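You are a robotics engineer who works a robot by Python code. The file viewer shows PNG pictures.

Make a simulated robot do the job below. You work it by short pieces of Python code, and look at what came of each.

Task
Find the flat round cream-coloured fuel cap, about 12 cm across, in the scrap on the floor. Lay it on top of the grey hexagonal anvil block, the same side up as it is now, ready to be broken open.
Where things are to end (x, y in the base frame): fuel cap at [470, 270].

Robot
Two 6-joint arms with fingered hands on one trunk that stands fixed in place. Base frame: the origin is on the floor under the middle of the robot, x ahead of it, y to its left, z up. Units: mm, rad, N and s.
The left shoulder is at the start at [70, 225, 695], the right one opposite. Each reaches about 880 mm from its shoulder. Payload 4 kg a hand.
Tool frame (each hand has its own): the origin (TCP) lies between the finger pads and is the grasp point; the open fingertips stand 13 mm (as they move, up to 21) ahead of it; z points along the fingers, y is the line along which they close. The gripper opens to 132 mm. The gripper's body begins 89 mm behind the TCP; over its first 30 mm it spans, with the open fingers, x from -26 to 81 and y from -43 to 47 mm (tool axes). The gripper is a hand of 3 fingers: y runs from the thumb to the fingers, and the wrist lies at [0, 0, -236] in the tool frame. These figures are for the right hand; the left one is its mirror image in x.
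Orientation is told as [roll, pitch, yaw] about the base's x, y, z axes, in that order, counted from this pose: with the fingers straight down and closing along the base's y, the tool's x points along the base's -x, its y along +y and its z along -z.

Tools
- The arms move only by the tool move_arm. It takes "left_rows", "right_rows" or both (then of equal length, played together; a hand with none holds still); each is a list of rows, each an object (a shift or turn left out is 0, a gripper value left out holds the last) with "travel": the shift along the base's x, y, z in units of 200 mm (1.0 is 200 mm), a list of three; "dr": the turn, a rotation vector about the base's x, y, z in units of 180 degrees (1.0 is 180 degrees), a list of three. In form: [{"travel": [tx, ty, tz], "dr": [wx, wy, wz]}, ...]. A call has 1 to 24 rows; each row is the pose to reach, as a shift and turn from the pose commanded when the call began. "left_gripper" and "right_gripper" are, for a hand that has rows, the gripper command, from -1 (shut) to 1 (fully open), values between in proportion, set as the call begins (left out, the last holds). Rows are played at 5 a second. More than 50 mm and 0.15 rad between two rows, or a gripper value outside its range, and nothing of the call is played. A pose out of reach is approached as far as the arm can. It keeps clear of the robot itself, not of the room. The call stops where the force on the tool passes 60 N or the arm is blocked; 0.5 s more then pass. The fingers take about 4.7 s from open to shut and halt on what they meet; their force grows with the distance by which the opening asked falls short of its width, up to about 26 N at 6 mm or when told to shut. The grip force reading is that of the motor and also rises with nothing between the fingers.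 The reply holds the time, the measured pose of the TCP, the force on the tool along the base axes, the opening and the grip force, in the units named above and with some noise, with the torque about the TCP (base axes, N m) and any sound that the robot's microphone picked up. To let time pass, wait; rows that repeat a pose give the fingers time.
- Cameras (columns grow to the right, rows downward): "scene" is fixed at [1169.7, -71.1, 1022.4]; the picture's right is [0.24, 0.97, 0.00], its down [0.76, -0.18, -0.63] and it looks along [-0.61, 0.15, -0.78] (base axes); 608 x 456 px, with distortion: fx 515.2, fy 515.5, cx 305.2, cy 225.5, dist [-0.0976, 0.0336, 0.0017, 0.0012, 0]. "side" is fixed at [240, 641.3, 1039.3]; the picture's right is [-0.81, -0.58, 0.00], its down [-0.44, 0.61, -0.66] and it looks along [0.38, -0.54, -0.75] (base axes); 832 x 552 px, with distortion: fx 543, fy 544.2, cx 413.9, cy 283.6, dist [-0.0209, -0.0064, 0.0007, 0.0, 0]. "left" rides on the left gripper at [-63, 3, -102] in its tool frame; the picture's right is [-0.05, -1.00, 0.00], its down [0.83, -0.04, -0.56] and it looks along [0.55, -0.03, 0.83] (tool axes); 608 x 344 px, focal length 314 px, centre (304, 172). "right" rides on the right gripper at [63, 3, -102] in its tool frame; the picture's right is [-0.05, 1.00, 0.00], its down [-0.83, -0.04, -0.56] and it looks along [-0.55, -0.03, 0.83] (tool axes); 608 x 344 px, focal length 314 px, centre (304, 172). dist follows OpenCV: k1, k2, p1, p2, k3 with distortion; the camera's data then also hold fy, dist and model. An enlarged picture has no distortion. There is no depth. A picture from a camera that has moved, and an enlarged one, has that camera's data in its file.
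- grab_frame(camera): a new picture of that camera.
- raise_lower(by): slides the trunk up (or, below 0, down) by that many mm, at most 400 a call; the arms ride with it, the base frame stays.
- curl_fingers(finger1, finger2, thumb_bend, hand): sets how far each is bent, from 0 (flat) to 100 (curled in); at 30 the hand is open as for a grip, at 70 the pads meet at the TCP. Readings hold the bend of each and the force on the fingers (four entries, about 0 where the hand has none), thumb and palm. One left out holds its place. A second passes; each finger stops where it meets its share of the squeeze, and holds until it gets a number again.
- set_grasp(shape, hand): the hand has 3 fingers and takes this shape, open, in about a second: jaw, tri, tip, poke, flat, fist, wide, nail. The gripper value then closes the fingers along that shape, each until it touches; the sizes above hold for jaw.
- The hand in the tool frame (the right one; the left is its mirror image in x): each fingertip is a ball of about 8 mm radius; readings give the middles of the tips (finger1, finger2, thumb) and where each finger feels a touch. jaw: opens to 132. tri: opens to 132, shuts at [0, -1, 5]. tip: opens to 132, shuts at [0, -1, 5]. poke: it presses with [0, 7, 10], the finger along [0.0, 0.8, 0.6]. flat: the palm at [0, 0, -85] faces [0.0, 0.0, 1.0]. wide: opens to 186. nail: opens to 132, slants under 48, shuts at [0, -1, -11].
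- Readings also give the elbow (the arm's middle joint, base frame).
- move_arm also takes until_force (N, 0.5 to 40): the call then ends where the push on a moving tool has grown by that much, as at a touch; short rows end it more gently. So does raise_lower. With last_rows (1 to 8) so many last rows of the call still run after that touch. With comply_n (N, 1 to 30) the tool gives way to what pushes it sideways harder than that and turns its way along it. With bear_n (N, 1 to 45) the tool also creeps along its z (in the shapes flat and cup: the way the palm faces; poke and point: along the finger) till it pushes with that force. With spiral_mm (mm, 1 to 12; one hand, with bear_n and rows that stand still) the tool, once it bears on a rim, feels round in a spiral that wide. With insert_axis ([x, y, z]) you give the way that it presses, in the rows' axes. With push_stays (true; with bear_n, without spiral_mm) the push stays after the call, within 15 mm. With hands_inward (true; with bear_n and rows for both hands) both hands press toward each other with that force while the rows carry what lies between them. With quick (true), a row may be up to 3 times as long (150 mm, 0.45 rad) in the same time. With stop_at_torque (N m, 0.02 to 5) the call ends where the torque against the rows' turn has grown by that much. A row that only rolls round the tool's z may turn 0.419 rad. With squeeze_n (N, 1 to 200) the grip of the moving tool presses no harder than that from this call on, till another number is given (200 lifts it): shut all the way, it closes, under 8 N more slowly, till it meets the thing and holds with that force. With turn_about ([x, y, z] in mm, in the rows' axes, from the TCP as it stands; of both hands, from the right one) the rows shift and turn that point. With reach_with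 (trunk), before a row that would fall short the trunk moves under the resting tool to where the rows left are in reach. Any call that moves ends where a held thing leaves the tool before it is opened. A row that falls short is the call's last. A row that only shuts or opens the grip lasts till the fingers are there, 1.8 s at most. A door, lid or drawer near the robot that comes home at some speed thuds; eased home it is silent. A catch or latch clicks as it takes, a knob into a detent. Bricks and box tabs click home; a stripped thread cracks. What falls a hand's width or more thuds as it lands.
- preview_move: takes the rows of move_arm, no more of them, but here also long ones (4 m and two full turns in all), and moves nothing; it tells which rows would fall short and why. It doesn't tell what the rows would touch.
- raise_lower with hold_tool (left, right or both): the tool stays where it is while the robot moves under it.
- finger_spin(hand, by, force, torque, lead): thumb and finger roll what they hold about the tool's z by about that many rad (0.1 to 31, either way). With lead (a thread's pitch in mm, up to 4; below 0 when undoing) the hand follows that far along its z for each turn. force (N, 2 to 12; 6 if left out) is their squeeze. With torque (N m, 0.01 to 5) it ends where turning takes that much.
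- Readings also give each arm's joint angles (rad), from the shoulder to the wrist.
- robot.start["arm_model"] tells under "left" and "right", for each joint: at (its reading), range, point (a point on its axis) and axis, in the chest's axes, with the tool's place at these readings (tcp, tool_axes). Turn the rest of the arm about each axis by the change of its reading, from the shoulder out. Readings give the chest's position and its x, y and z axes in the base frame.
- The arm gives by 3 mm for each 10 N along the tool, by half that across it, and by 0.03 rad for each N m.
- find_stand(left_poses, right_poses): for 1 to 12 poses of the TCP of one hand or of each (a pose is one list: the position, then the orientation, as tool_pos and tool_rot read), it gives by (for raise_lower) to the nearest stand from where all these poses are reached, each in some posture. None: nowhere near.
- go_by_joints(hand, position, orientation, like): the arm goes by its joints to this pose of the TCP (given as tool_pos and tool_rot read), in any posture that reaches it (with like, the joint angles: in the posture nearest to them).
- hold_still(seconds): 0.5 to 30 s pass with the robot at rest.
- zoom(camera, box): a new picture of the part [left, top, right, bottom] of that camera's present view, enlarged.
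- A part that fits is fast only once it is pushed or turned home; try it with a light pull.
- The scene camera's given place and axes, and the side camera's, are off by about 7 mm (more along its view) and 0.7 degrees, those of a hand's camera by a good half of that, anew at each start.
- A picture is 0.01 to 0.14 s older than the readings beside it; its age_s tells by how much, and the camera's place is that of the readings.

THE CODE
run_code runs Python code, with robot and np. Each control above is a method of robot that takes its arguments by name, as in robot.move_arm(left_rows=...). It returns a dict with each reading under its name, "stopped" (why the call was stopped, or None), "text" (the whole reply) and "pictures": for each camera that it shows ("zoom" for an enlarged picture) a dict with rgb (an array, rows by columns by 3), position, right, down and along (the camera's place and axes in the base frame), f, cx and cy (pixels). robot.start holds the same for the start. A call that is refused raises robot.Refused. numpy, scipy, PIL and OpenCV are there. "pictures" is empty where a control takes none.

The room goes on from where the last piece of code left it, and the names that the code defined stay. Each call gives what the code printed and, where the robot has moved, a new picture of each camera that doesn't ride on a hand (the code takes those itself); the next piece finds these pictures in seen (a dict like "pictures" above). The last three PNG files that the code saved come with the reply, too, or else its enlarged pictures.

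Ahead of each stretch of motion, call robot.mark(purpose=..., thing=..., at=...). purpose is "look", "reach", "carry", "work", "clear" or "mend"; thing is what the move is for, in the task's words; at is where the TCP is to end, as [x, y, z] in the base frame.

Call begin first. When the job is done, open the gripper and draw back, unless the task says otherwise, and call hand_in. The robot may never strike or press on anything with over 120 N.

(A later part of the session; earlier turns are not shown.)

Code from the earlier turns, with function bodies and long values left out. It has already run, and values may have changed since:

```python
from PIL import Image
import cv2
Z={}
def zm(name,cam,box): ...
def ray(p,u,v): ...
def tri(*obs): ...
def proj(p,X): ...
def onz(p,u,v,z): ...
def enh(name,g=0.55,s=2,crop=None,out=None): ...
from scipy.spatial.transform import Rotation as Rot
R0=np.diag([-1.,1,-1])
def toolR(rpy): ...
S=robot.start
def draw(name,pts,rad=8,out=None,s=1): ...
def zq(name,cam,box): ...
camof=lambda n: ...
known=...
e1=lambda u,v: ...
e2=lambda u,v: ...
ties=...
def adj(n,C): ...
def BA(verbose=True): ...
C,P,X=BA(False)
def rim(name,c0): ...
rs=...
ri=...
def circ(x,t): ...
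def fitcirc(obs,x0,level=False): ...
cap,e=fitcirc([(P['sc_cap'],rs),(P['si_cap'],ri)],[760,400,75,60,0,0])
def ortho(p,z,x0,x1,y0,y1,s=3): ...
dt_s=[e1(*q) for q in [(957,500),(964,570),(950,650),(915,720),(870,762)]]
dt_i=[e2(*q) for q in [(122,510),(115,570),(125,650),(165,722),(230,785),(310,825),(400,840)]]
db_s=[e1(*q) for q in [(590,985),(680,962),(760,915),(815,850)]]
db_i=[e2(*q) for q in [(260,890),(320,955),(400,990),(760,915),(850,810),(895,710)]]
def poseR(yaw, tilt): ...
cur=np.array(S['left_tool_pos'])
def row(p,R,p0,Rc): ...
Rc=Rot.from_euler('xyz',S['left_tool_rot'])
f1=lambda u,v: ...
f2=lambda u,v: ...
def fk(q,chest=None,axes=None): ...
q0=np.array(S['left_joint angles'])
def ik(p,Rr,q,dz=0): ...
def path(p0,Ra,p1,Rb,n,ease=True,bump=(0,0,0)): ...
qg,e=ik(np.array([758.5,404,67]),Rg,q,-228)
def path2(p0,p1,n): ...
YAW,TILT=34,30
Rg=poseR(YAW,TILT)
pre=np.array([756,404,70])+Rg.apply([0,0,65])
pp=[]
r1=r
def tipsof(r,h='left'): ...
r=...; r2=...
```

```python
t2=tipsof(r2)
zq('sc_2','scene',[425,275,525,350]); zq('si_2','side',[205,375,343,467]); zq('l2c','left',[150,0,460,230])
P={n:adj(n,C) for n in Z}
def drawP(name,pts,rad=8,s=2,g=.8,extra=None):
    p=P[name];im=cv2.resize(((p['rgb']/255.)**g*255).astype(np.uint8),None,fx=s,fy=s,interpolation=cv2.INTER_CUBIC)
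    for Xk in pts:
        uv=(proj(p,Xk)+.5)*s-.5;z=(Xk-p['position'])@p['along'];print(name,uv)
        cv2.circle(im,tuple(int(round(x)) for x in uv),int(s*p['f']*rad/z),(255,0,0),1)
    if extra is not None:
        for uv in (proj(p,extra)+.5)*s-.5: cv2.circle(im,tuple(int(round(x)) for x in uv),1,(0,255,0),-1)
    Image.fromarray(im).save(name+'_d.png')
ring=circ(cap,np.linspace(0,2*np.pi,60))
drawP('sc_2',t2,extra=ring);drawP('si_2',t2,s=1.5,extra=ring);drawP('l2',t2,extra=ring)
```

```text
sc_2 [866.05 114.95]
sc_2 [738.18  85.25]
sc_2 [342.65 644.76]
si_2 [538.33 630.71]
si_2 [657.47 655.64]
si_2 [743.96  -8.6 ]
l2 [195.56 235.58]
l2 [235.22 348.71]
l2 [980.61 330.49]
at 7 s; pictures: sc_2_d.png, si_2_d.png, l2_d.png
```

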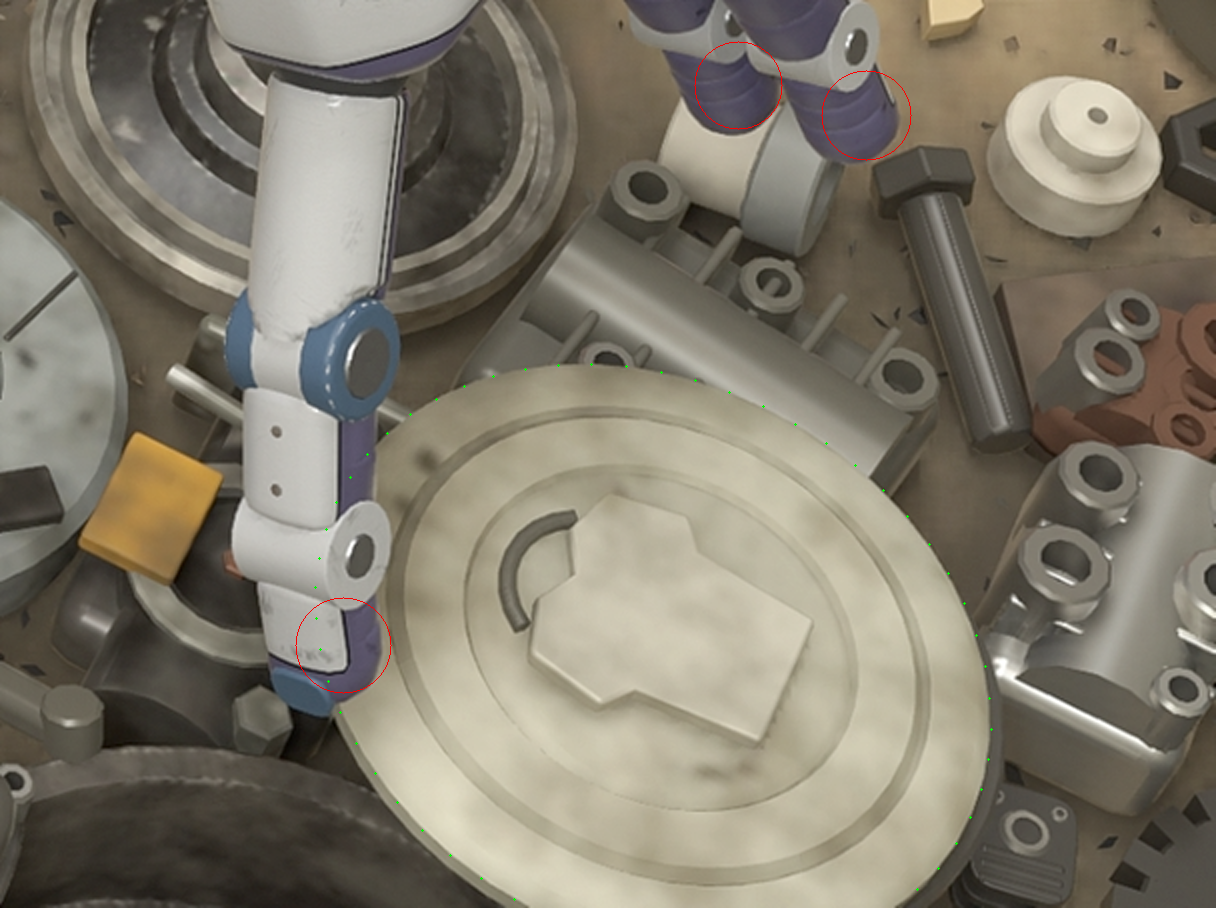

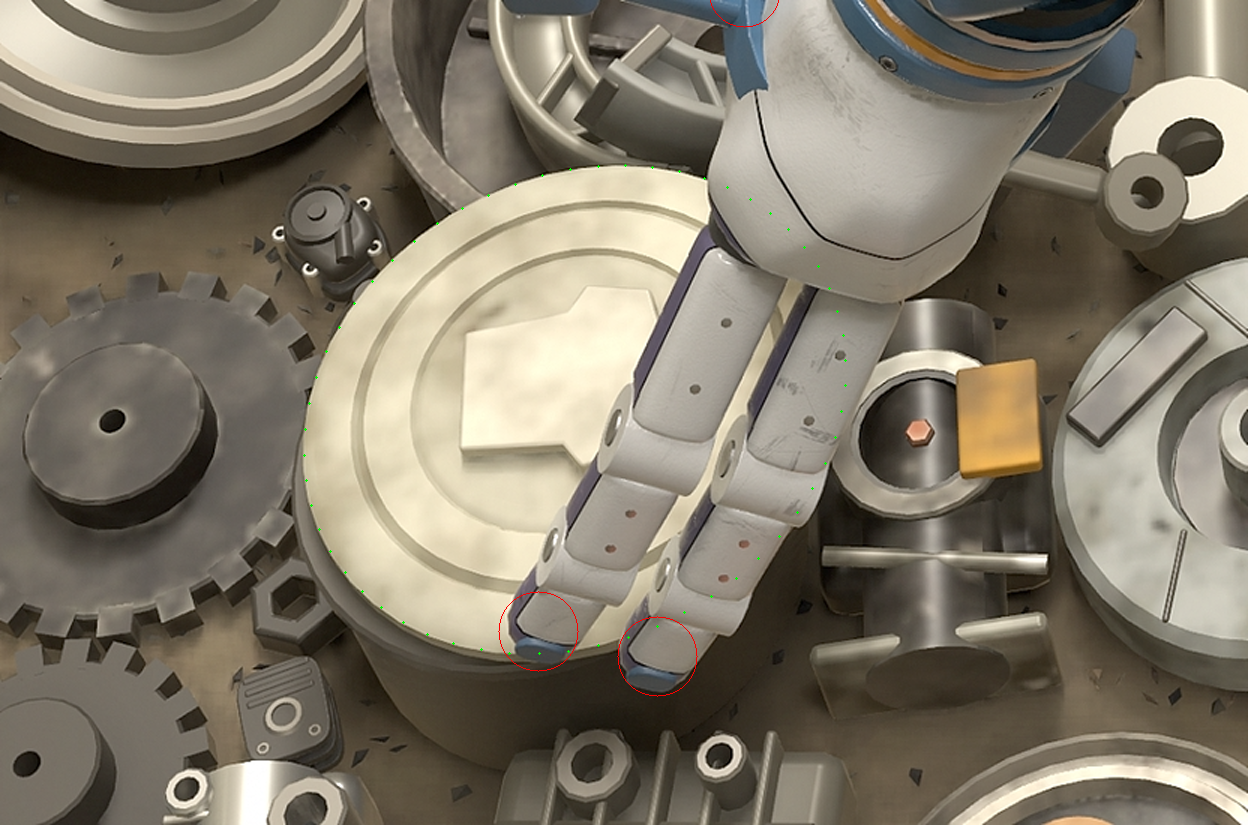

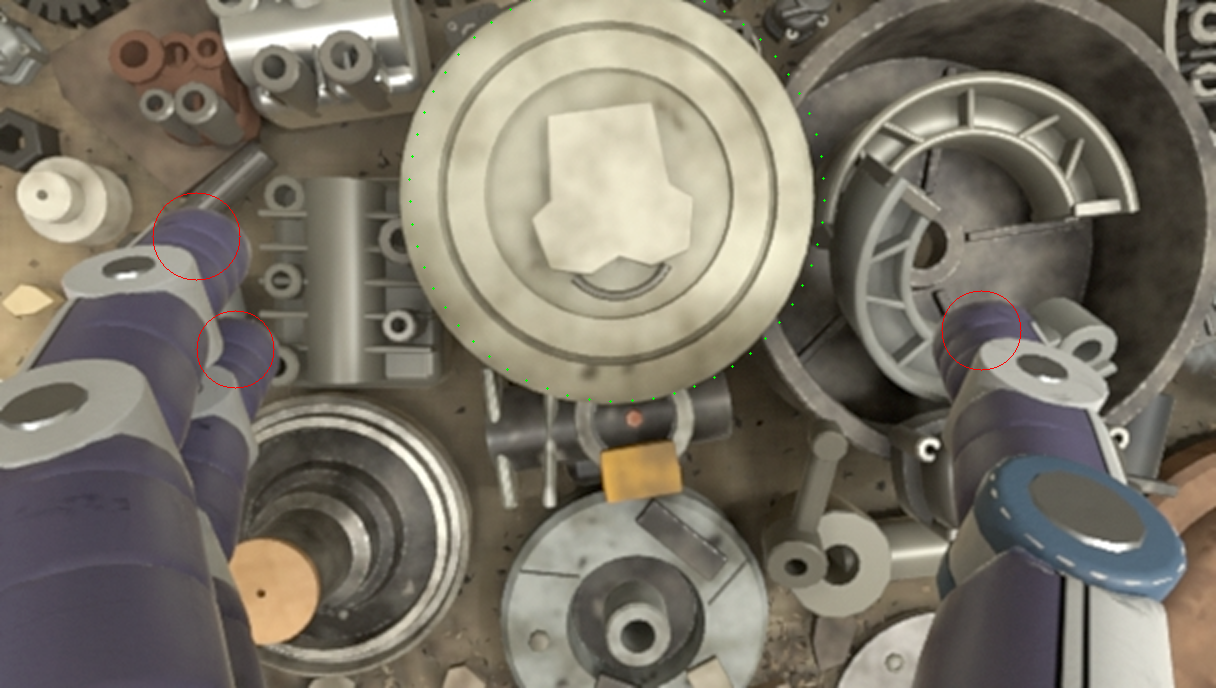

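```python
NOM=np.array([[-12,73.8,4.8],[12,73.8,4.8],[0,-75.2,4.3]])
def tipsN(r): return np.array(r['left_tool_pos'])+NOM@toolR(r['left_tool_rot']).T
t2=tipsN(r2)
known+=[('sc_2',f1(853,118),t2[0]),('sc_2',f1(732,90),t2[1]),('sc_2',f1(330,648),t2[2]),('si_2',f2(546,622),t2[0]),('si_2',f2(658,652),t2[1]),
('l2',f1(206,254),t2[0]),('l2',f1(241,357),t2[1]),('l2',f1(977,341),t2[2])]
for k,(a,b) in {'otop':((414,43),(849,636)),'boss2':((737,290),(553,667)),'boss3':((564,283),(672,569)),'hub':((134,266),(952,401)),'lever':((134,407),(888,280)),'gearhub':((874,807),(361,397))}.items():
    ties[k]=[('sc_n',f1(*a)),('si_n',f2(*b))]
for k,uv in {'flap1':(549,116),'flap2':(652,102),'notch':(620,256),'h1':(573,279),'h2':(668,266),'spot':(588,373),'redhex':(634,418),'otop':(261,594),'hub':(637,636),'lever':(795,567),'boss2':(283,192),'boss3':(398,325)}.items(): ties[k].append(('l2',f1(*uv)))
for k,uv in {'flap1':(569,225),'flap2':(616,221),'redhex':(609,362),'gear':(507,95),'gearhub':(622,95),'otop':(435,438),'hub':(611,470),'lever':(684,432),'a_v3':(381,629),'a_v2':(496,611)}.items(): ties[k].append(('l1',f1(*uv)))
C,P,X=BA()
rl=[f1(*q) for q in [(401,200),(415,115),(455,50),(515,5),(705,8),(770,62),(805,135),(813,200),(795,283),(750,345),(680,390),(605,403),(520,384),(450,332),(412,265)]]
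cap,e=fitcirc([(P['sc_cap'],rs),(P['si_cap'],ri),(P['l2'],rl)],cap);print('cap',cap,e)
print('drum top',fitcirc([(P['sc_cap'],dt_s),(P['si_cap'],dt_i)],[765,410,60,55,0,0],True))
print('drum base',fitcirc([(P['sc_cap'],db_s),(P['si_cap'],db_i)],[765,410,0,55,0,0],True))
print('shoe end',tri((P['sc_b'],*f1(735,423)),(P['si_b'],*f2(485,486)),(P['l2'],*f1(886,180))))
print('shoe end low',tri((P['sc_b'],*f1(762,537)),(P['si_b'],*f2(455,530)),(P['l2'],*f1(862,160))))
```

```text
scene [ 5.25 -4.32 -2.78] [ 0.53 -0.2  -0.46]
side [ 0.59 -0.75  1.52] [-0.18 -0.17 -0.2 ]
left [-0.5  -2.   -2.17] [-0.06  0.48 -0.25]
right [ 0. -0. -0.] [0. 0. 0.]
flap1 [764.2  431.    82.84] [0.5, 0.2, 0.2, 0.8]
flap2 [783.38 410.99  83.04] [0.3, 0.5, 0.5, 1.2]
notch [746.26 394.38  82.22] [0.1, 0.1, 0.1]
h1 [734.37 400.83  79.28] [0.3, 0.3, 0.5]
h2 [752.25 382.43  79.46] [0.1, 0.2, 0.2]
spot [715.73 382.    75.78] [0.3, 0.3, 0.5]
redhex [708.87 357.59  36.59] [0.4, 0.2, 0.2, 0.6]
bolt [737.58 350.23  34.91] [0.4, 0.4]
nut [805.76 462.46  13.6 ] [0.2, 0.2]
ring [784.66 483.37  17.66] [0.2, 0.2]
gear [816.89 524.74  25.08] [0.2, 0.1, 0.2]
a_hole [445.57 297.63  47.37] [0.2, 0.2]
a_v1 [497.54 242.15  45.24] [0.2, 0.2]
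a_v2 [520.06 317.96  45.48] [0.9, 0.5, 1.2]
a_v3 [466.48 375.58  47.14] [0.6, 0.7, 0.2]
a_v5 [366.37 282.06  47.18] [0.5, 0.5]
a_v6 [420.19 224.47  44.64] [0.6, 0.6]
a_chip [448.01 301.96   7.13] [0.5, 0.5]
otop [601.89 421.67  61.21] [0.5, 0.4, 0.4, 1.0]
boss2 [701.03 496.12  35.96] [0.6, 0.3, 0.5]
boss3 [688.59 439.41  42.06] [0.3, 0.1, 0.4]
hub [646.73 310.11  34.27] [0.2, 0.4, 0.3, 0.3]
lever [701.57 287.    49.14] [0.7, 0.8, 0.4, 1.2]
gearhub [864.95 460.16  24.99] [0.5, 0.1, 0.5]
sc_L [0.54 2.76]
sc_L [2.03 0.67]
sc_L [-1.53  0.24]
sc_R [1.03 1.77]
sc_R [1.26 0.38]
sc_R [-0.64 -1.58]
si_L [ 1.3  -5.24]
si_L [ 3.12 -5.23]
si_R [ 0.77 -0.56]
si_R [-0.63 -1.51]
si_R [ 0.94 -1.37]
sc_2 [0.69 1.04]
sc_2 [-0.45  0.4 ]
sc_2 [0.8  0.13]
si_2 [0.69 0.82]
si_2 [3.09 0.68]
l2 [-3.21 -3.02]
l2 [-2.95 -0.93]
l2 [-3.5   0.78]
cap [758.29 406.08  71.79  57.94  -0.01  -0.01] 0.343281176537779
drum top (array([762.29, 416.91,  64.09,  51.19,   0.  ,  -0.  ]), np.float64(0.1521615052176544))
drum base (array([761.64, 417.71,   7.64,  50.12,  -0.  ,  -0.  ]), np.float64(0.22046744730629275))
shoe end (array([812.28, 343.98,  67.  ]), [0.8, 0.6, 0.7])
shoe end low (array([823.53, 348.79,  43.79]), [0.2, 0.4, 0.5])
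at 7 s; pictures: none, as the robot has not moved
```

```python
for n,c in(('sc_f','scene'),('si_f','side')): Z[n]=robot.start['pictures'][c]
P={n:adj(n,C) for n in Z}
def und(p,u,v):
    K=np.array([[p['f'],0,p['cx']],[0,p['fy'],p['cy']],[0,0,1]])
    return cv2.undistortPoints(np.array([[[u,v]]],float),K,np.array(p['dist']),P=K)[0,0]
for k,(a,b) in {'estop':((198,127),(661,318)),'corner':((305,130),(580,412)),'fender':((351,161),(523,482)),'fender2':((347,136),(552,435))}.items():
    print(k,*tri((P['sc_f'],*und(P['sc_f'],*a)),(P['si_f'],*und(P['si_f'],*b))))
Rg=Rot.from_euler('xyz',[-0.01,-np.radians(30),np.radians(34)])
Mg=Rg.as_matrix()@R0
ydir=np.array([-np.sin(np.radians(34)),np.cos(np.radians(34)),0])
c_rim=np.array([cap[0],cap[1],70.3])+1.2*ydir
G=c_rim+Mg[:,2]*(-1.0)
print('G',G)
print('closed tips',G+np.array([[-12,64.5,8.7],[12,64.5,8.7],[0,-65.5,8.2]])@Mg.T)
print('open tips',G+np.array([[-12,72,5.8],[12,72,5.8],[0,-73,5.3]])@Mg.T)
cur=np.array(r2['left_tool_pos']);Rc=Rot.from_euler('xyz',r2['left_tool_rot'])
print(robot.preview_move(left_rows=[{'travel':[0,0,0]}])['text'],t2)
pp=path(cur,Rc,G,Rg,6)
print(robot.preview_move(left_rows=[row(p,R,cur,Rc) for p,R in pp])['text'])
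```

```text
estop [227.58 -92.04 274.27] [0.3, 0.3]
corner [268.15 148.23 251.4 ] [0.2, 0.2]
fender [293.94 258.89 152.97] [0.1, 0.1]
fender2 [296.15 226.52 253.35] [16.9, 16.9]
G [757.2  406.81  71.17]
closed tips [[733.67 468.63  69.07]
 [716.44 457.01  57.07]
 [797.   354.55  64.63]]
open tips [[728.29 474.08  71.52]
 [711.06 462.46  59.52]
 [799.95 347.52  67.21]]
every row is in reach
left fingertips at the last pose, as now bent (base frame): [[697.0, 457.0, 130.0], [680.0, 445.0, 117.0], [771.0, 326.0, 126.0]] [[696.33 457.62 130.7 ]
 [679.17 446.08 118.52]
 [769.73 327.45 126.97]]
every row is in reach
left fingertips at the last pose, as now bent (base frame): [[728.0, 474.0, 71.0], [711.0, 463.0, 59.0], [802.0, 344.0, 67.0]]
at 7 s; pictures: scene, side
```

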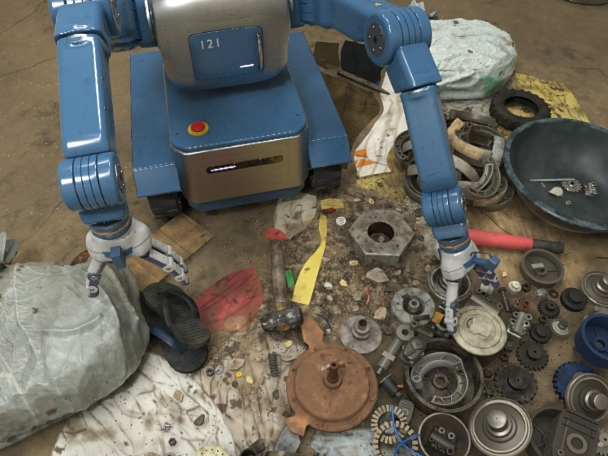

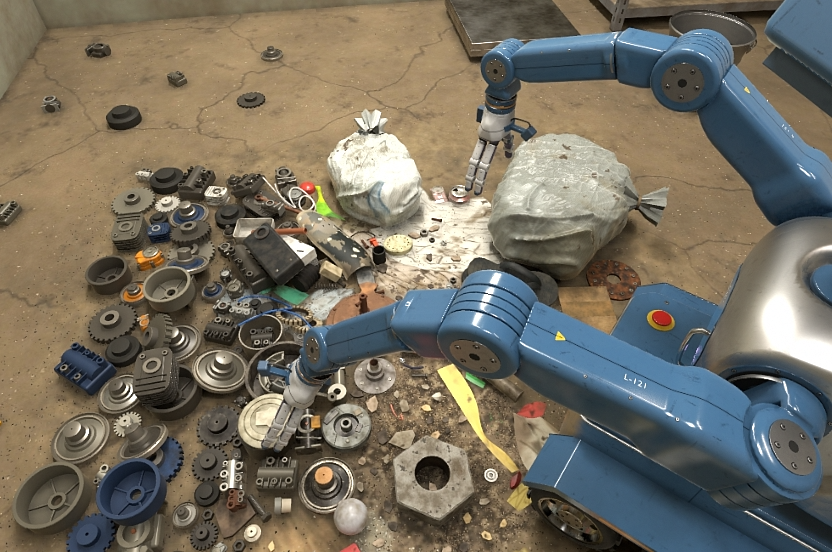

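```python
Rg=Rot.from_euler('xyz',[-0.01,-np.radians(30.3),np.radians(33)])
pp=path(cur,Rc,G,Rg,6)
def brief(r):
    print('stopped',r['stopped'])
    for k in r:
        if k.startswith('left') or k.startswith('trunk') or k in('time','sound'): print(k,r[k])
robot.mark(purpose='reach',thing='fuel cap',at=list(map(float,G)))
r3=r=robot.move_arm(left_rows=[row(p,R,cur,Rc) for p,R in pp],left_gripper=0.92,until_force=6)
brief(r);t3=tipsof(r);print(t3)
Z['l3']=robot.grab_frame(camera='left')['pictures']['left']
zq('sc_3','scene',[425,285,529,363]); zq('si_3','side',[205,375,343,467])
P={n:adj(n,C) for n in Z}
ring=circ(cap,np.linspace(0,2*np.pi,60))
drawP('sc_3',t3,extra=ring);drawP('si_3',t3,s=1.5,extra=ring);drawP('l3',t3,extra=ring)
```

```text
stopped None
time 10.4
left_tool_pos [758.2, 404.3, 72.4]
left_tool_rot [-0.019, -0.532, 0.584]
left_ft_force [-1.0, 0.1, 3.6]
left_ft_torque [-0.28, -0.14, -0.03]
left_grip_width 125.6
left_grasp_force 0.1
left_shape jaw
left_bend [32.0, 32.0, 32.0]
left_finger forces [0.0, 0.1, 0.0, 0.1, 3.8, 0.0]
left_fingertips [[-12.0, 71.2, 5.6], [11.5, 70.8, 4.9], [0.3, -73.3, 2.7]]
left_touch [None, None, [5.3, -80.6, 10.5]]
left_joint angles [1.635, 0.204, 0.0, 0.724, 2.686, 0.422, -0.824]
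left_elbow [385.0, 285.7, 459.5]
left joints allow a turn about the tool's z of [2.094, -3.84]
trunk travel left (down, up) [-1.0, 839.0]
[[730.58 471.25  72.5 ]
 [713.6  459.56  61.19]
 [798.97 343.34  71.12]]
sc_3 [879.74 307.23]
sc_3 [764.26 273.4 ]
sc_3 [397.75 785.3 ]
si_3 [440.95 703.32]
si_3 [550.84 728.22]
si_3 [651.02 100.17]
l3 [233.88 247.24]
l3 [265.05 353.97]
l3 [979.21 350.1 ]
at 11 s; pictures: scene, side, sc_3_d.png, si_3_d.png, l3_d.png
```

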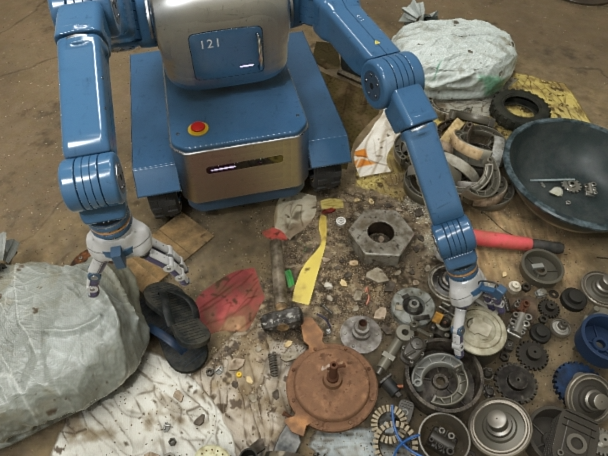

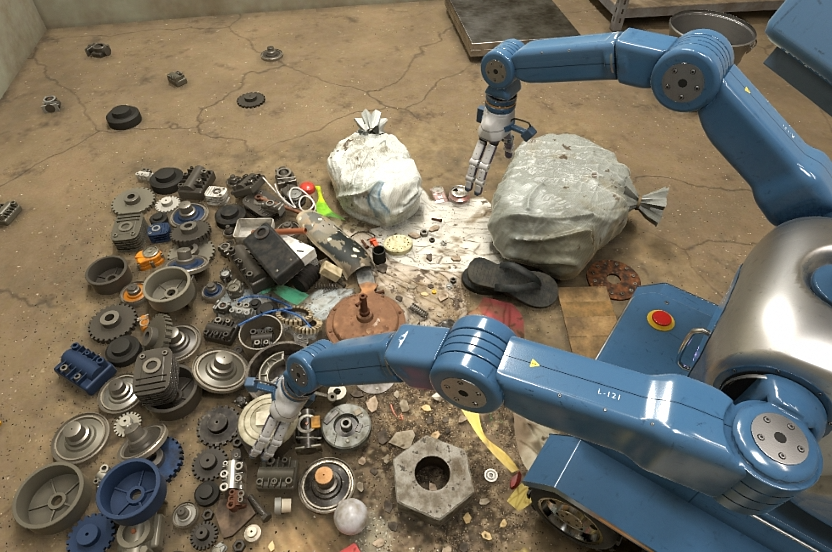

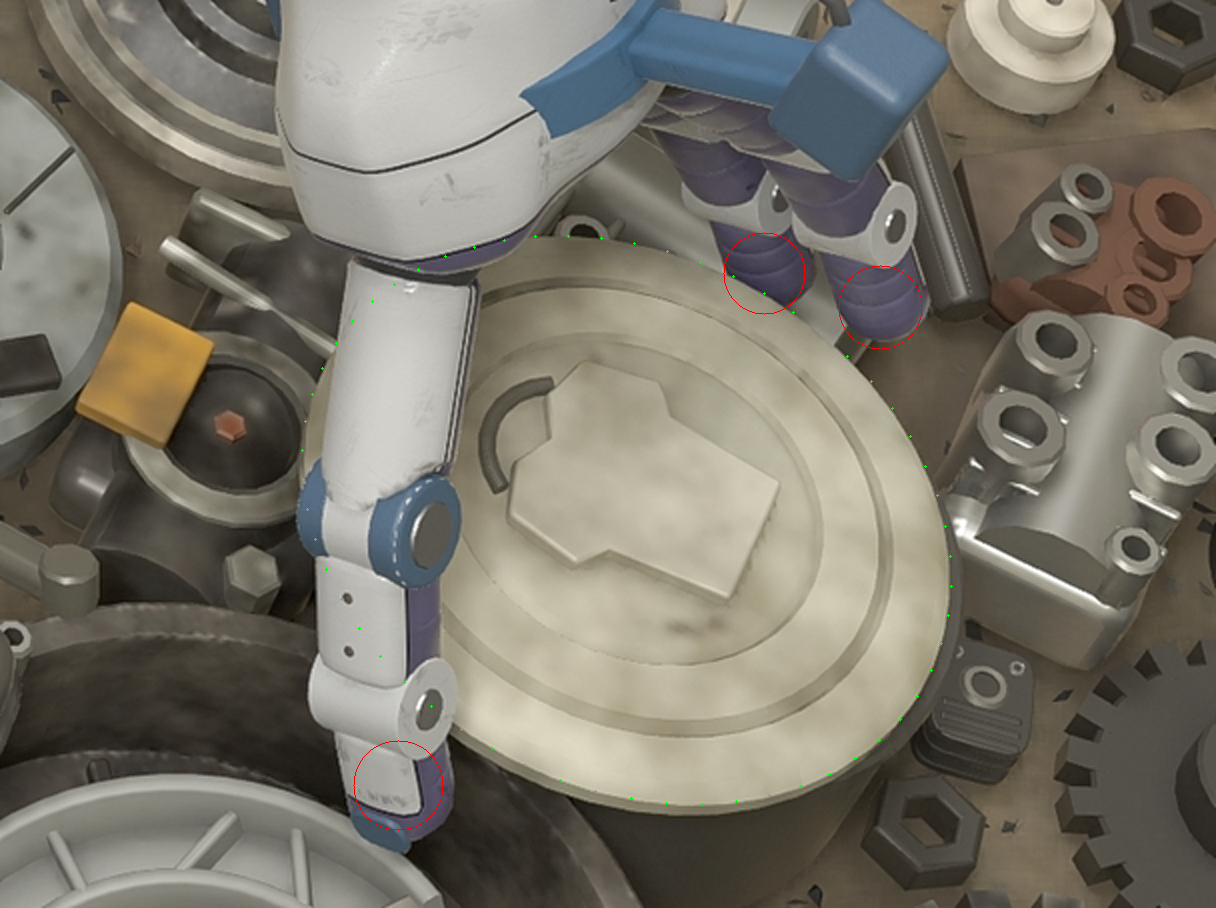

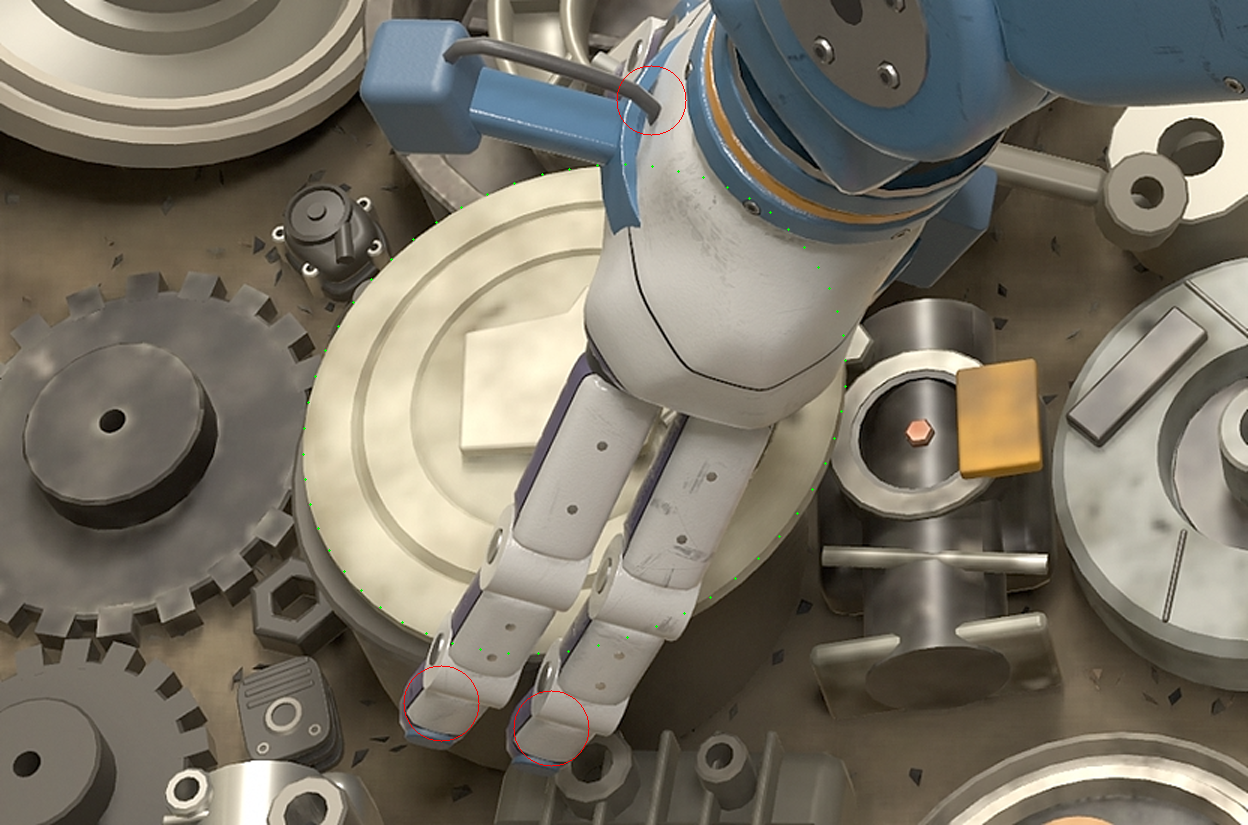

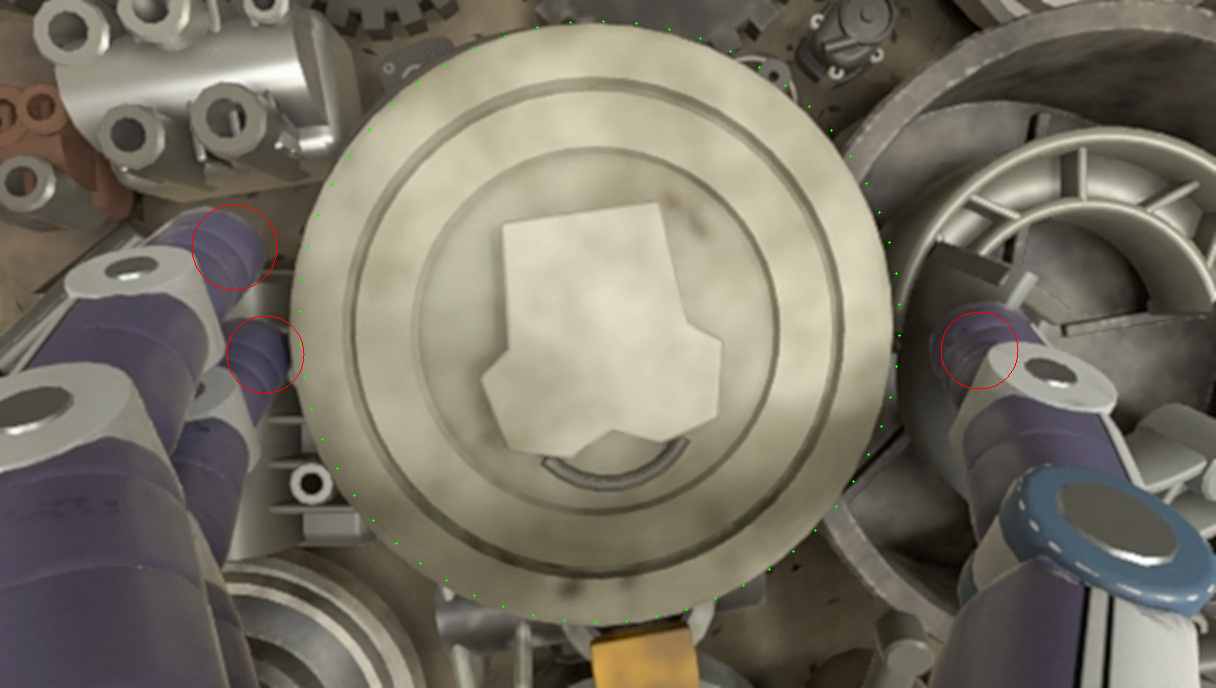

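```python
d=3*ydir+np.array([0,0,-1.0])
robot.mark(purpose='reach',thing='fuel cap',at=list(map(float,np.array(r3['left_tool_pos'])+d)))
r4=r=robot.move_arm(left_rows=[{'travel':list(map(float,d*s/200))} for s in(.6,1,1,1,1,1)],left_gripper=-1,squeeze_n=18)
brief(r);t4=tipsof(r);print(t4)
def look(tag,r,scb,sib,extra=None):
    global P
    Z['l'+tag]=robot.grab_frame(camera='left')['pictures']['left']
    zq('sc_'+tag,'scene',scb); zq('si_'+tag,'side',sib)
    P={n:adj(n,C) for n in Z};t=tipsof(r)
    drawP('sc_'+tag,t,extra=extra);drawP('si_'+tag,t,s=1.5,extra=extra);drawP('l'+tag,t,extra=extra)
look('4',r,[425,285,529,363],[205,375,343,467],ring)
```

```text
stopped None
time 12.3
left_tool_pos [755.9, 407.6, 69.1]
left_tool_rot [-0.009, -0.527, 0.579]
left_ft_force [-1.5, -0.5, -0.6]
left_mean force [-0.65, -0.32, 1.83]
left_ft_torque [-0.11, -0.08, -0.04]
left_grip_width 108.2
left_grasp_force 18.5
left_shape jaw
left_bend [38.0, 38.0, 37.0]
left_finger forces [9.0, 9.2, 0.0, 0.0, 18.0, 0.0]
left_fingertips [[-11.9, 61.9, 5.1], [11.7, 61.3, 5.7], [-0.1, -63.9, 5.3]]
left_touch [[-10.6, 56.0, 4.3], [10.9, 55.9, 0.5], [-0.4, -58.6, 0.7]]
left_joint angles [1.634, 0.208, 0.0, 0.728, 2.683, 0.422, -0.831]
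left_elbow [387.0, 288.3, 459.5]
left joints allow a turn about the tool's z of [2.094, -3.84]
trunk travel left (down, up) [-1.0, 839.0]
[[733.05 466.56  70.2 ]
 [716.55 455.05  57.81]
 [792.95 355.42  65.07]]
sc_4 [859.34 329.68]
sc_4 [744.6  300.32]
sc_4 [438.38 755.44]
si_4 [451.88 683.86]
si_4 [559.9  710.29]
si_4 [636.64 165.46]
l4 [288.43 254.97]
l4 [317.74 356.91]
l4 [926.17 338.97]
at 12 s; pictures: scene, side, sc_4_d.png, si_4_d.png, l4_d.png
```

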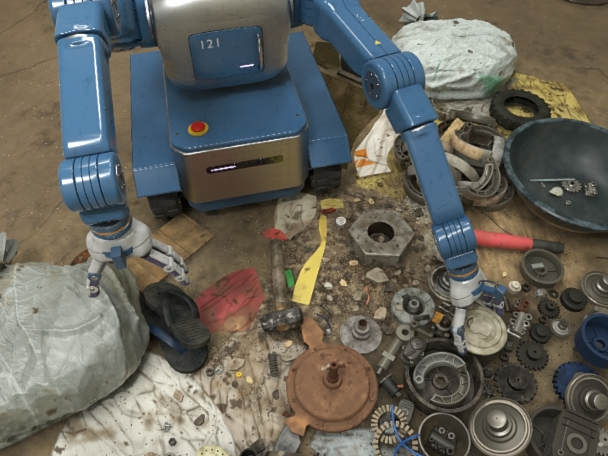

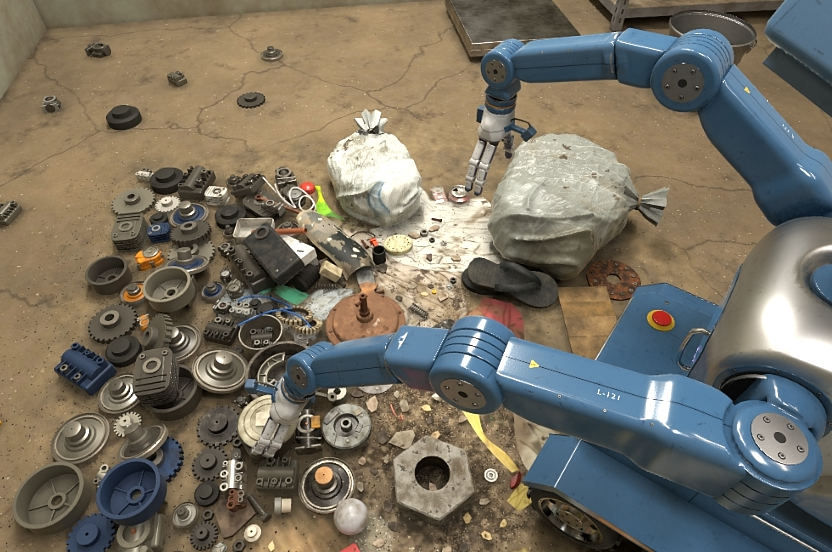

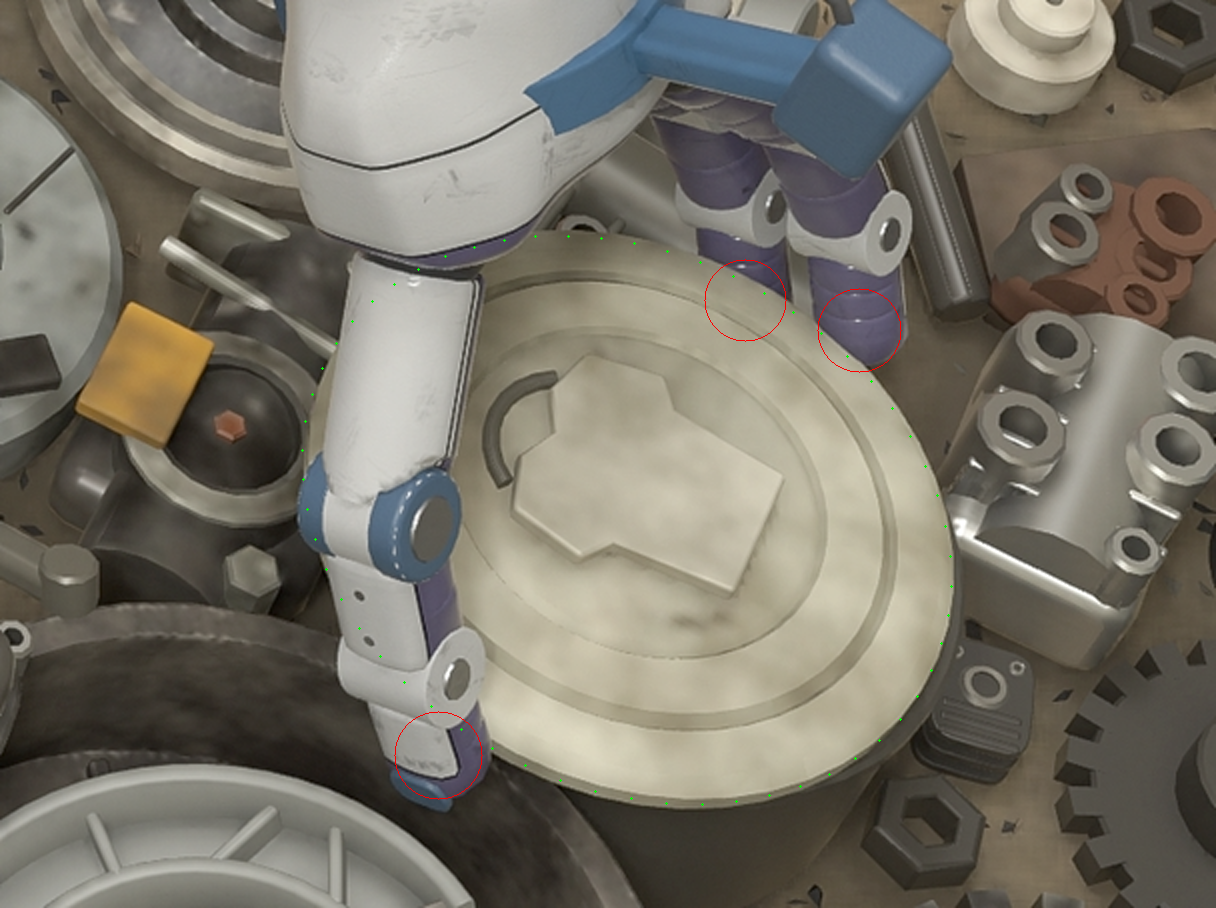

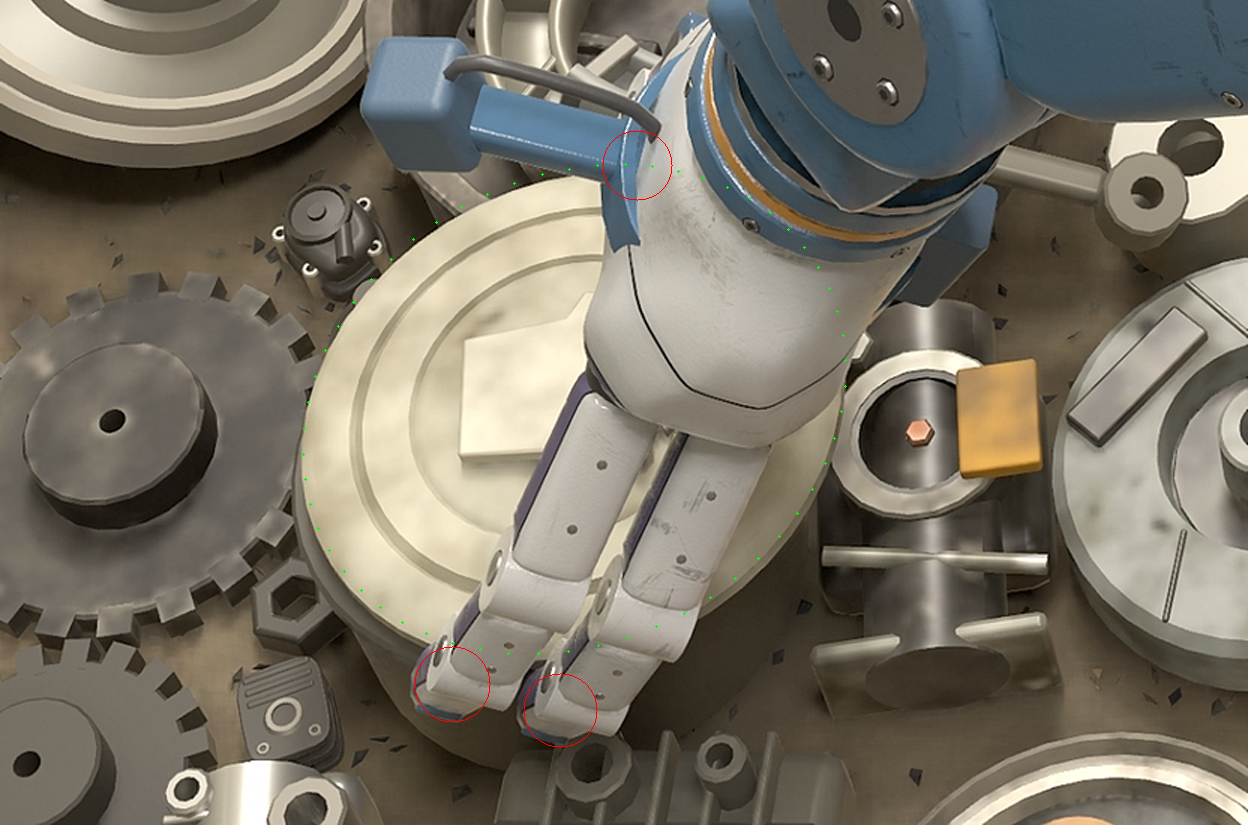

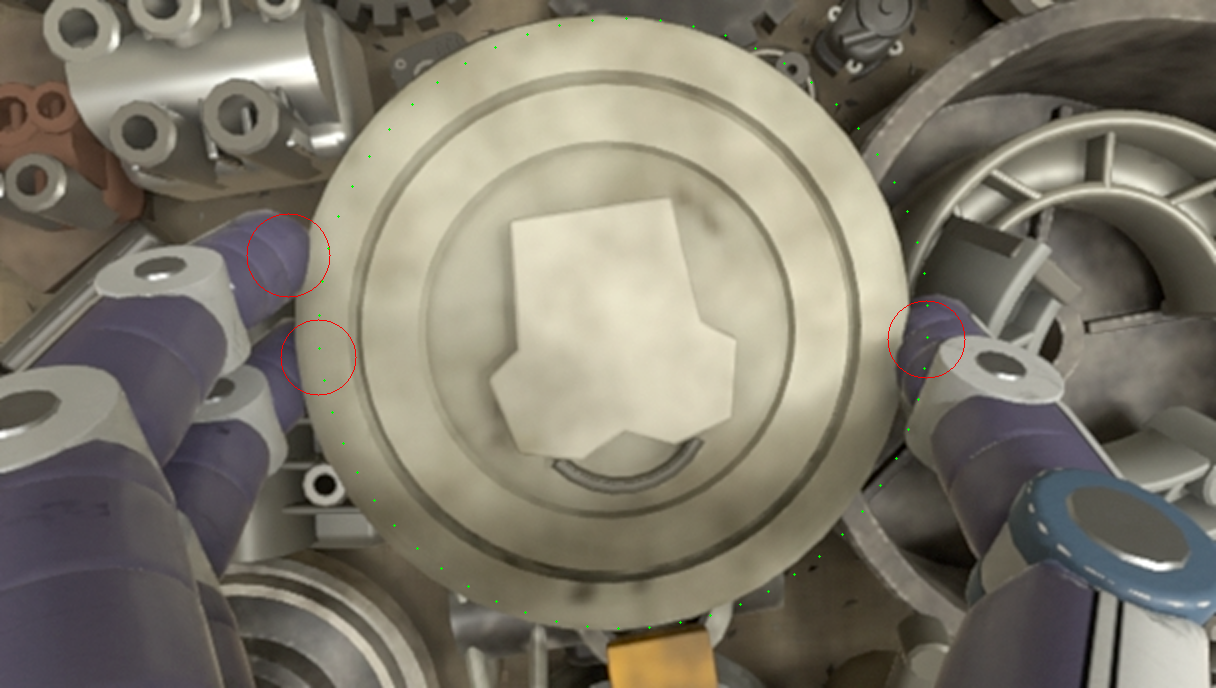

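```python
from scipy.interpolate import BPoly
cur=np.array(r4['left_tool_pos']);Rc=Rot.from_euler('xyz',r4['left_tool_rot'])
capb=np.array([757.4,407.7,63.6])      # centre of the cap's underside now
off=Rc.inv().apply(capb-cur)
ax=np.array([np.cos(np.radians(13)),np.sin(np.radians(13)),0])
def Rcarry(a,b): return Rot.from_rotvec(ax*np.radians(7.5)*b)*Rot.from_euler('z',np.radians(-17)*a)*Rc
goal=np.array([457.8,283.8,47+6.7])
Rp=Rcarry(1,1);Pp=goal-Rp.apply(off);print('place',Pp,Rp.as_euler('xyz'))
print('tips',Pp+np.array(r4['left_fingertips'])@(Rp.as_matrix()@R0).T)
end=Pp+[0,0,22]
cp=np.array([cur,cur+[0,0,55],cur+[-20,-8,75],end+[70,28,55],end+[0,0,40],end])
bz=BPoly(cp[:,None,:],[0,1]);N=22;pp=[]
for i in range(1,N+1):
    t=i/N;s=0.45*t+0.55*(3*t*t-2*t**3);p=bz(s)
    u=np.linalg.norm(p[:2]-cur[:2])/np.linalg.norm(end[:2]-cur[:2])
    pp.append((p,Rcarry(u**2,u)))
q=np.array(r4['left_joint angles']);last=cur
for p,R in pp:
    q,e=ik(p,R,q,-227);print(p,round(np.linalg.norm(p-last),1),q);last=p
print(fk(q,np.array(S['chest position'])-[0,0,227])[2][[3,5]])
rows=[row(p,R,cur,Rc) for p,R in pp]
print(robot.preview_move(left_rows=rows+[row(Pp-[0,0,5],Rp,cur,Rc)])['text'])
```

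```text
place [456.5  283.44  59.24] [ 0.14 -0.53  0.21]
tips [[452.03 345.84  68.48]
 [432.53 341.25  55.98]
 [476.44 223.75  46.92]]
[755.77 407.55  75.44] 6.3 [ 1.59  0.2   0.    0.65  2.73  0.47 -0.88]
[755.08 407.27  82.87] 7.5 [ 1.62  0.21  0.    0.69  2.72  0.46 -0.87]
[753.26 406.51  90.91] 8.3 [ 1.66  0.21  0.    0.74  2.69  0.45 -0.84]
[749.51 404.96  99.06] 9.1 [ 1.7   0.21  0.    0.81  2.65  0.44 -0.81]
[742.96 402.25 106.88] 10.6 [ 1.75  0.21  0.    0.89  2.58  0.41 -0.75]
[732.8  398.02 113.97] 13.1 [ 1.81  0.21  0.    0.99  2.49  0.38 -0.66]
[718.45 392.04 120.03] 16.7 [ 1.87  0.21  0.    1.11  2.35  0.35 -0.52]
[699.68 384.22 124.82] 20.9 [ 1.94  0.21  0.    1.25  2.15  0.32 -0.32]
[676.77 374.66 128.22] 25.1 [ 2.    0.2   0.    1.39  1.89  0.3  -0.07]
[650.43 363.68 130.15] 28.6 [2.06 0.2  0.   1.53 1.6  0.29 0.23]
[621.82 351.77 130.64] 31.0 [2.12 0.19 0.   1.68 1.31 0.32 0.51]
[592.39 339.52 129.74] 31.9 [2.16 0.17 0.   1.81 1.07 0.35 0.75]
[563.66 327.59 127.57] 31.2 [2.18 0.15 0.   1.93 0.88 0.4  0.94]
[537.08 316.56 124.28] 29.0 [2.2  0.13 0.   2.03 0.73 0.45 1.08]
[513.81 306.94 120.01] 25.5 [2.2  0.1  0.   2.11 0.62 0.5  1.19]
[494.62 299.03 114.95] 21.4 [2.2  0.08 0.   2.17 0.54 0.55 1.27]
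[479.82 292.95 109.32] 17.0 [2.18 0.06 0.   2.21 0.48 0.59 1.33]
[469.27 288.62 103.32] 12.9 [2.16 0.04 0.   2.24 0.44 0.63 1.37]
[462.45 285.84  97.21] 9.6 [2.14 0.03 0.   2.25 0.42 0.65 1.4 ]
[458.61 284.29  91.29] 7.2 [2.12 0.02 0.   2.25 0.4  0.67 1.41]
[456.9  283.6   85.85] 5.7 [2.1  0.02 0.   2.25 0.39 0.68 1.42]
[456.5  283.44  81.24] 4.6 [2.09 0.02 0.   2.24 0.39 0.69 1.43]
[[366.57 229.17 601.43]
 [347.68 226.48 283.19]]
every row is in reach
left fingertips at the last pose, as now bent (base frame): [[453.0, 346.0, 64.0], [433.0, 341.0, 51.0], [477.0, 224.0, 42.0]]
at 12 s; pictures: scene, side
```

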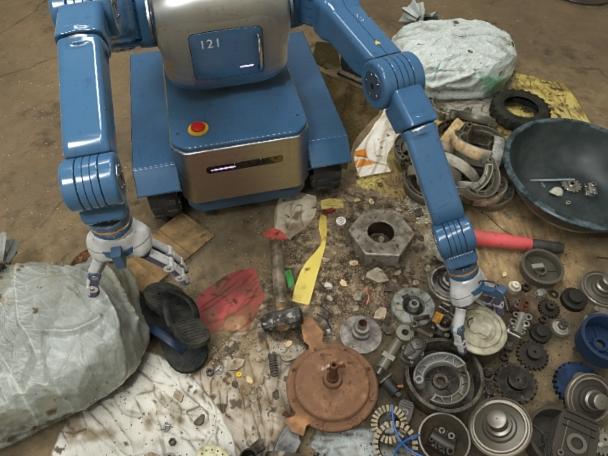

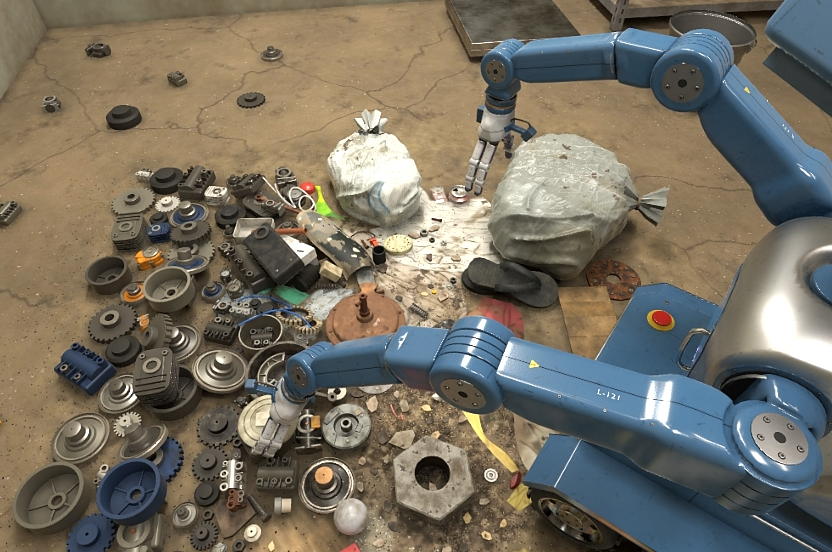

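```python
robot.mark(purpose='carry',thing='fuel cap',at=list(map(float,Pp)))
r5=r=robot.move_arm(left_rows=rows[:4]);brief(r)
ff=r['left_finger forces']
if r['stopped'] is None and min(ff[0],ff[1])>4 and abs(r['left_grip_width']-108.2)<2.5 and np.linalg.norm(r['left_ft_force'])<10:
    p0,Ra=pp[3]
    r6=r=robot.move_arm(left_rows=[row(p,R,p0,Ra) for p,R in pp[4:]]);brief(r)
    look('6',r,[325,180,445,270],[355,415,515,522])
else:
    look('5',r,[425,275,529,353],[195,365,333,457])
print(tipsof(r))
```

```text
stopped None
time 13.8
left_tool_pos [749.3, 405.2, 97.1]
left_tool_rot [-0.004, -0.529, 0.577]
left_ft_force [-0.2, 0.9, -2.5]
left_ft_torque [-0.07, 0.02, -0.04]
left_grip_width 107.8
left_grasp_force 17.6
left_shape jaw
left_bend [38.0, 38.0, 37.0]
left_finger forces [9.0, 9.1, 0.0, 0.1, 18.1, 0.0]
left_fingertips [[-11.9, 61.9, 5.1], [12.3, 62.2, 5.3], [-0.1, -63.9, 5.3]]
left_touch [[-11.2, 56.1, 5.4], [11.2, 55.8, 1.0], [-0.1, -57.5, -1.2]]
left_joint angles [1.756, 0.215, 0.0, 0.883, 2.585, 0.4, -0.75]
left_elbow [382.8, 289.7, 497.1]
left joints allow a turn about the tool's z of [2.094, -3.84]
trunk travel left (down, up) [-1.0, 839.0]
stopped None
time 17.8
left_tool_pos [457.6, 284.0, 81.3]
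left_tool_rot [0.144, -0.539, 0.206]
left_ft_force [-1.3, -0.3, -3.8]
left_ft_torque [0.0, -0.01, 0.0]
left_grip_width 107.5
left_grasp_force 17.8
left_shape jaw
left_bend [38.0, 38.0, 37.0]
left_finger forces [8.8, 8.9, 0.0, 0.0, 18.1, 0.0]
left_fingertips [[-12.8, 61.5, 4.7], [11.8, 59.8, 5.5], [-0.1, -63.9, 5.3]]
left_touch [[-10.8, 56.3, 5.0], [11.1, 56.0, 1.1], [-0.5, -58.1, -1.2]]
left_joint angles [2.105, 0.01, 0.0, 2.267, 0.379, 0.724, 1.452]
left_elbow [363.4, 227.9, 609.1]
left joints allow a turn about the tool's z of [4.363, -1.571]
trunk travel left (down, up) [-1.0, 839.0]
sc_6 [789.51 398.34]
sc_6 [730.12 377.54]
sc_6 [320.15 626.86]
si_6 [457.45 518.98]
si_6 [541.97 571.48]
si_6 [664.64 105.73]
l6 [283.36 239.78]
l6 [320.95 349.17]
l6 [932.22 329.37]
[[453.67 346.05  91.45]
 [433.84 340.3   77.94]
 [477.71 224.37  68.98]]
at 18 s; pictures: scene, side, sc_6_d.png, si_6_d.png, l6_d.png
```

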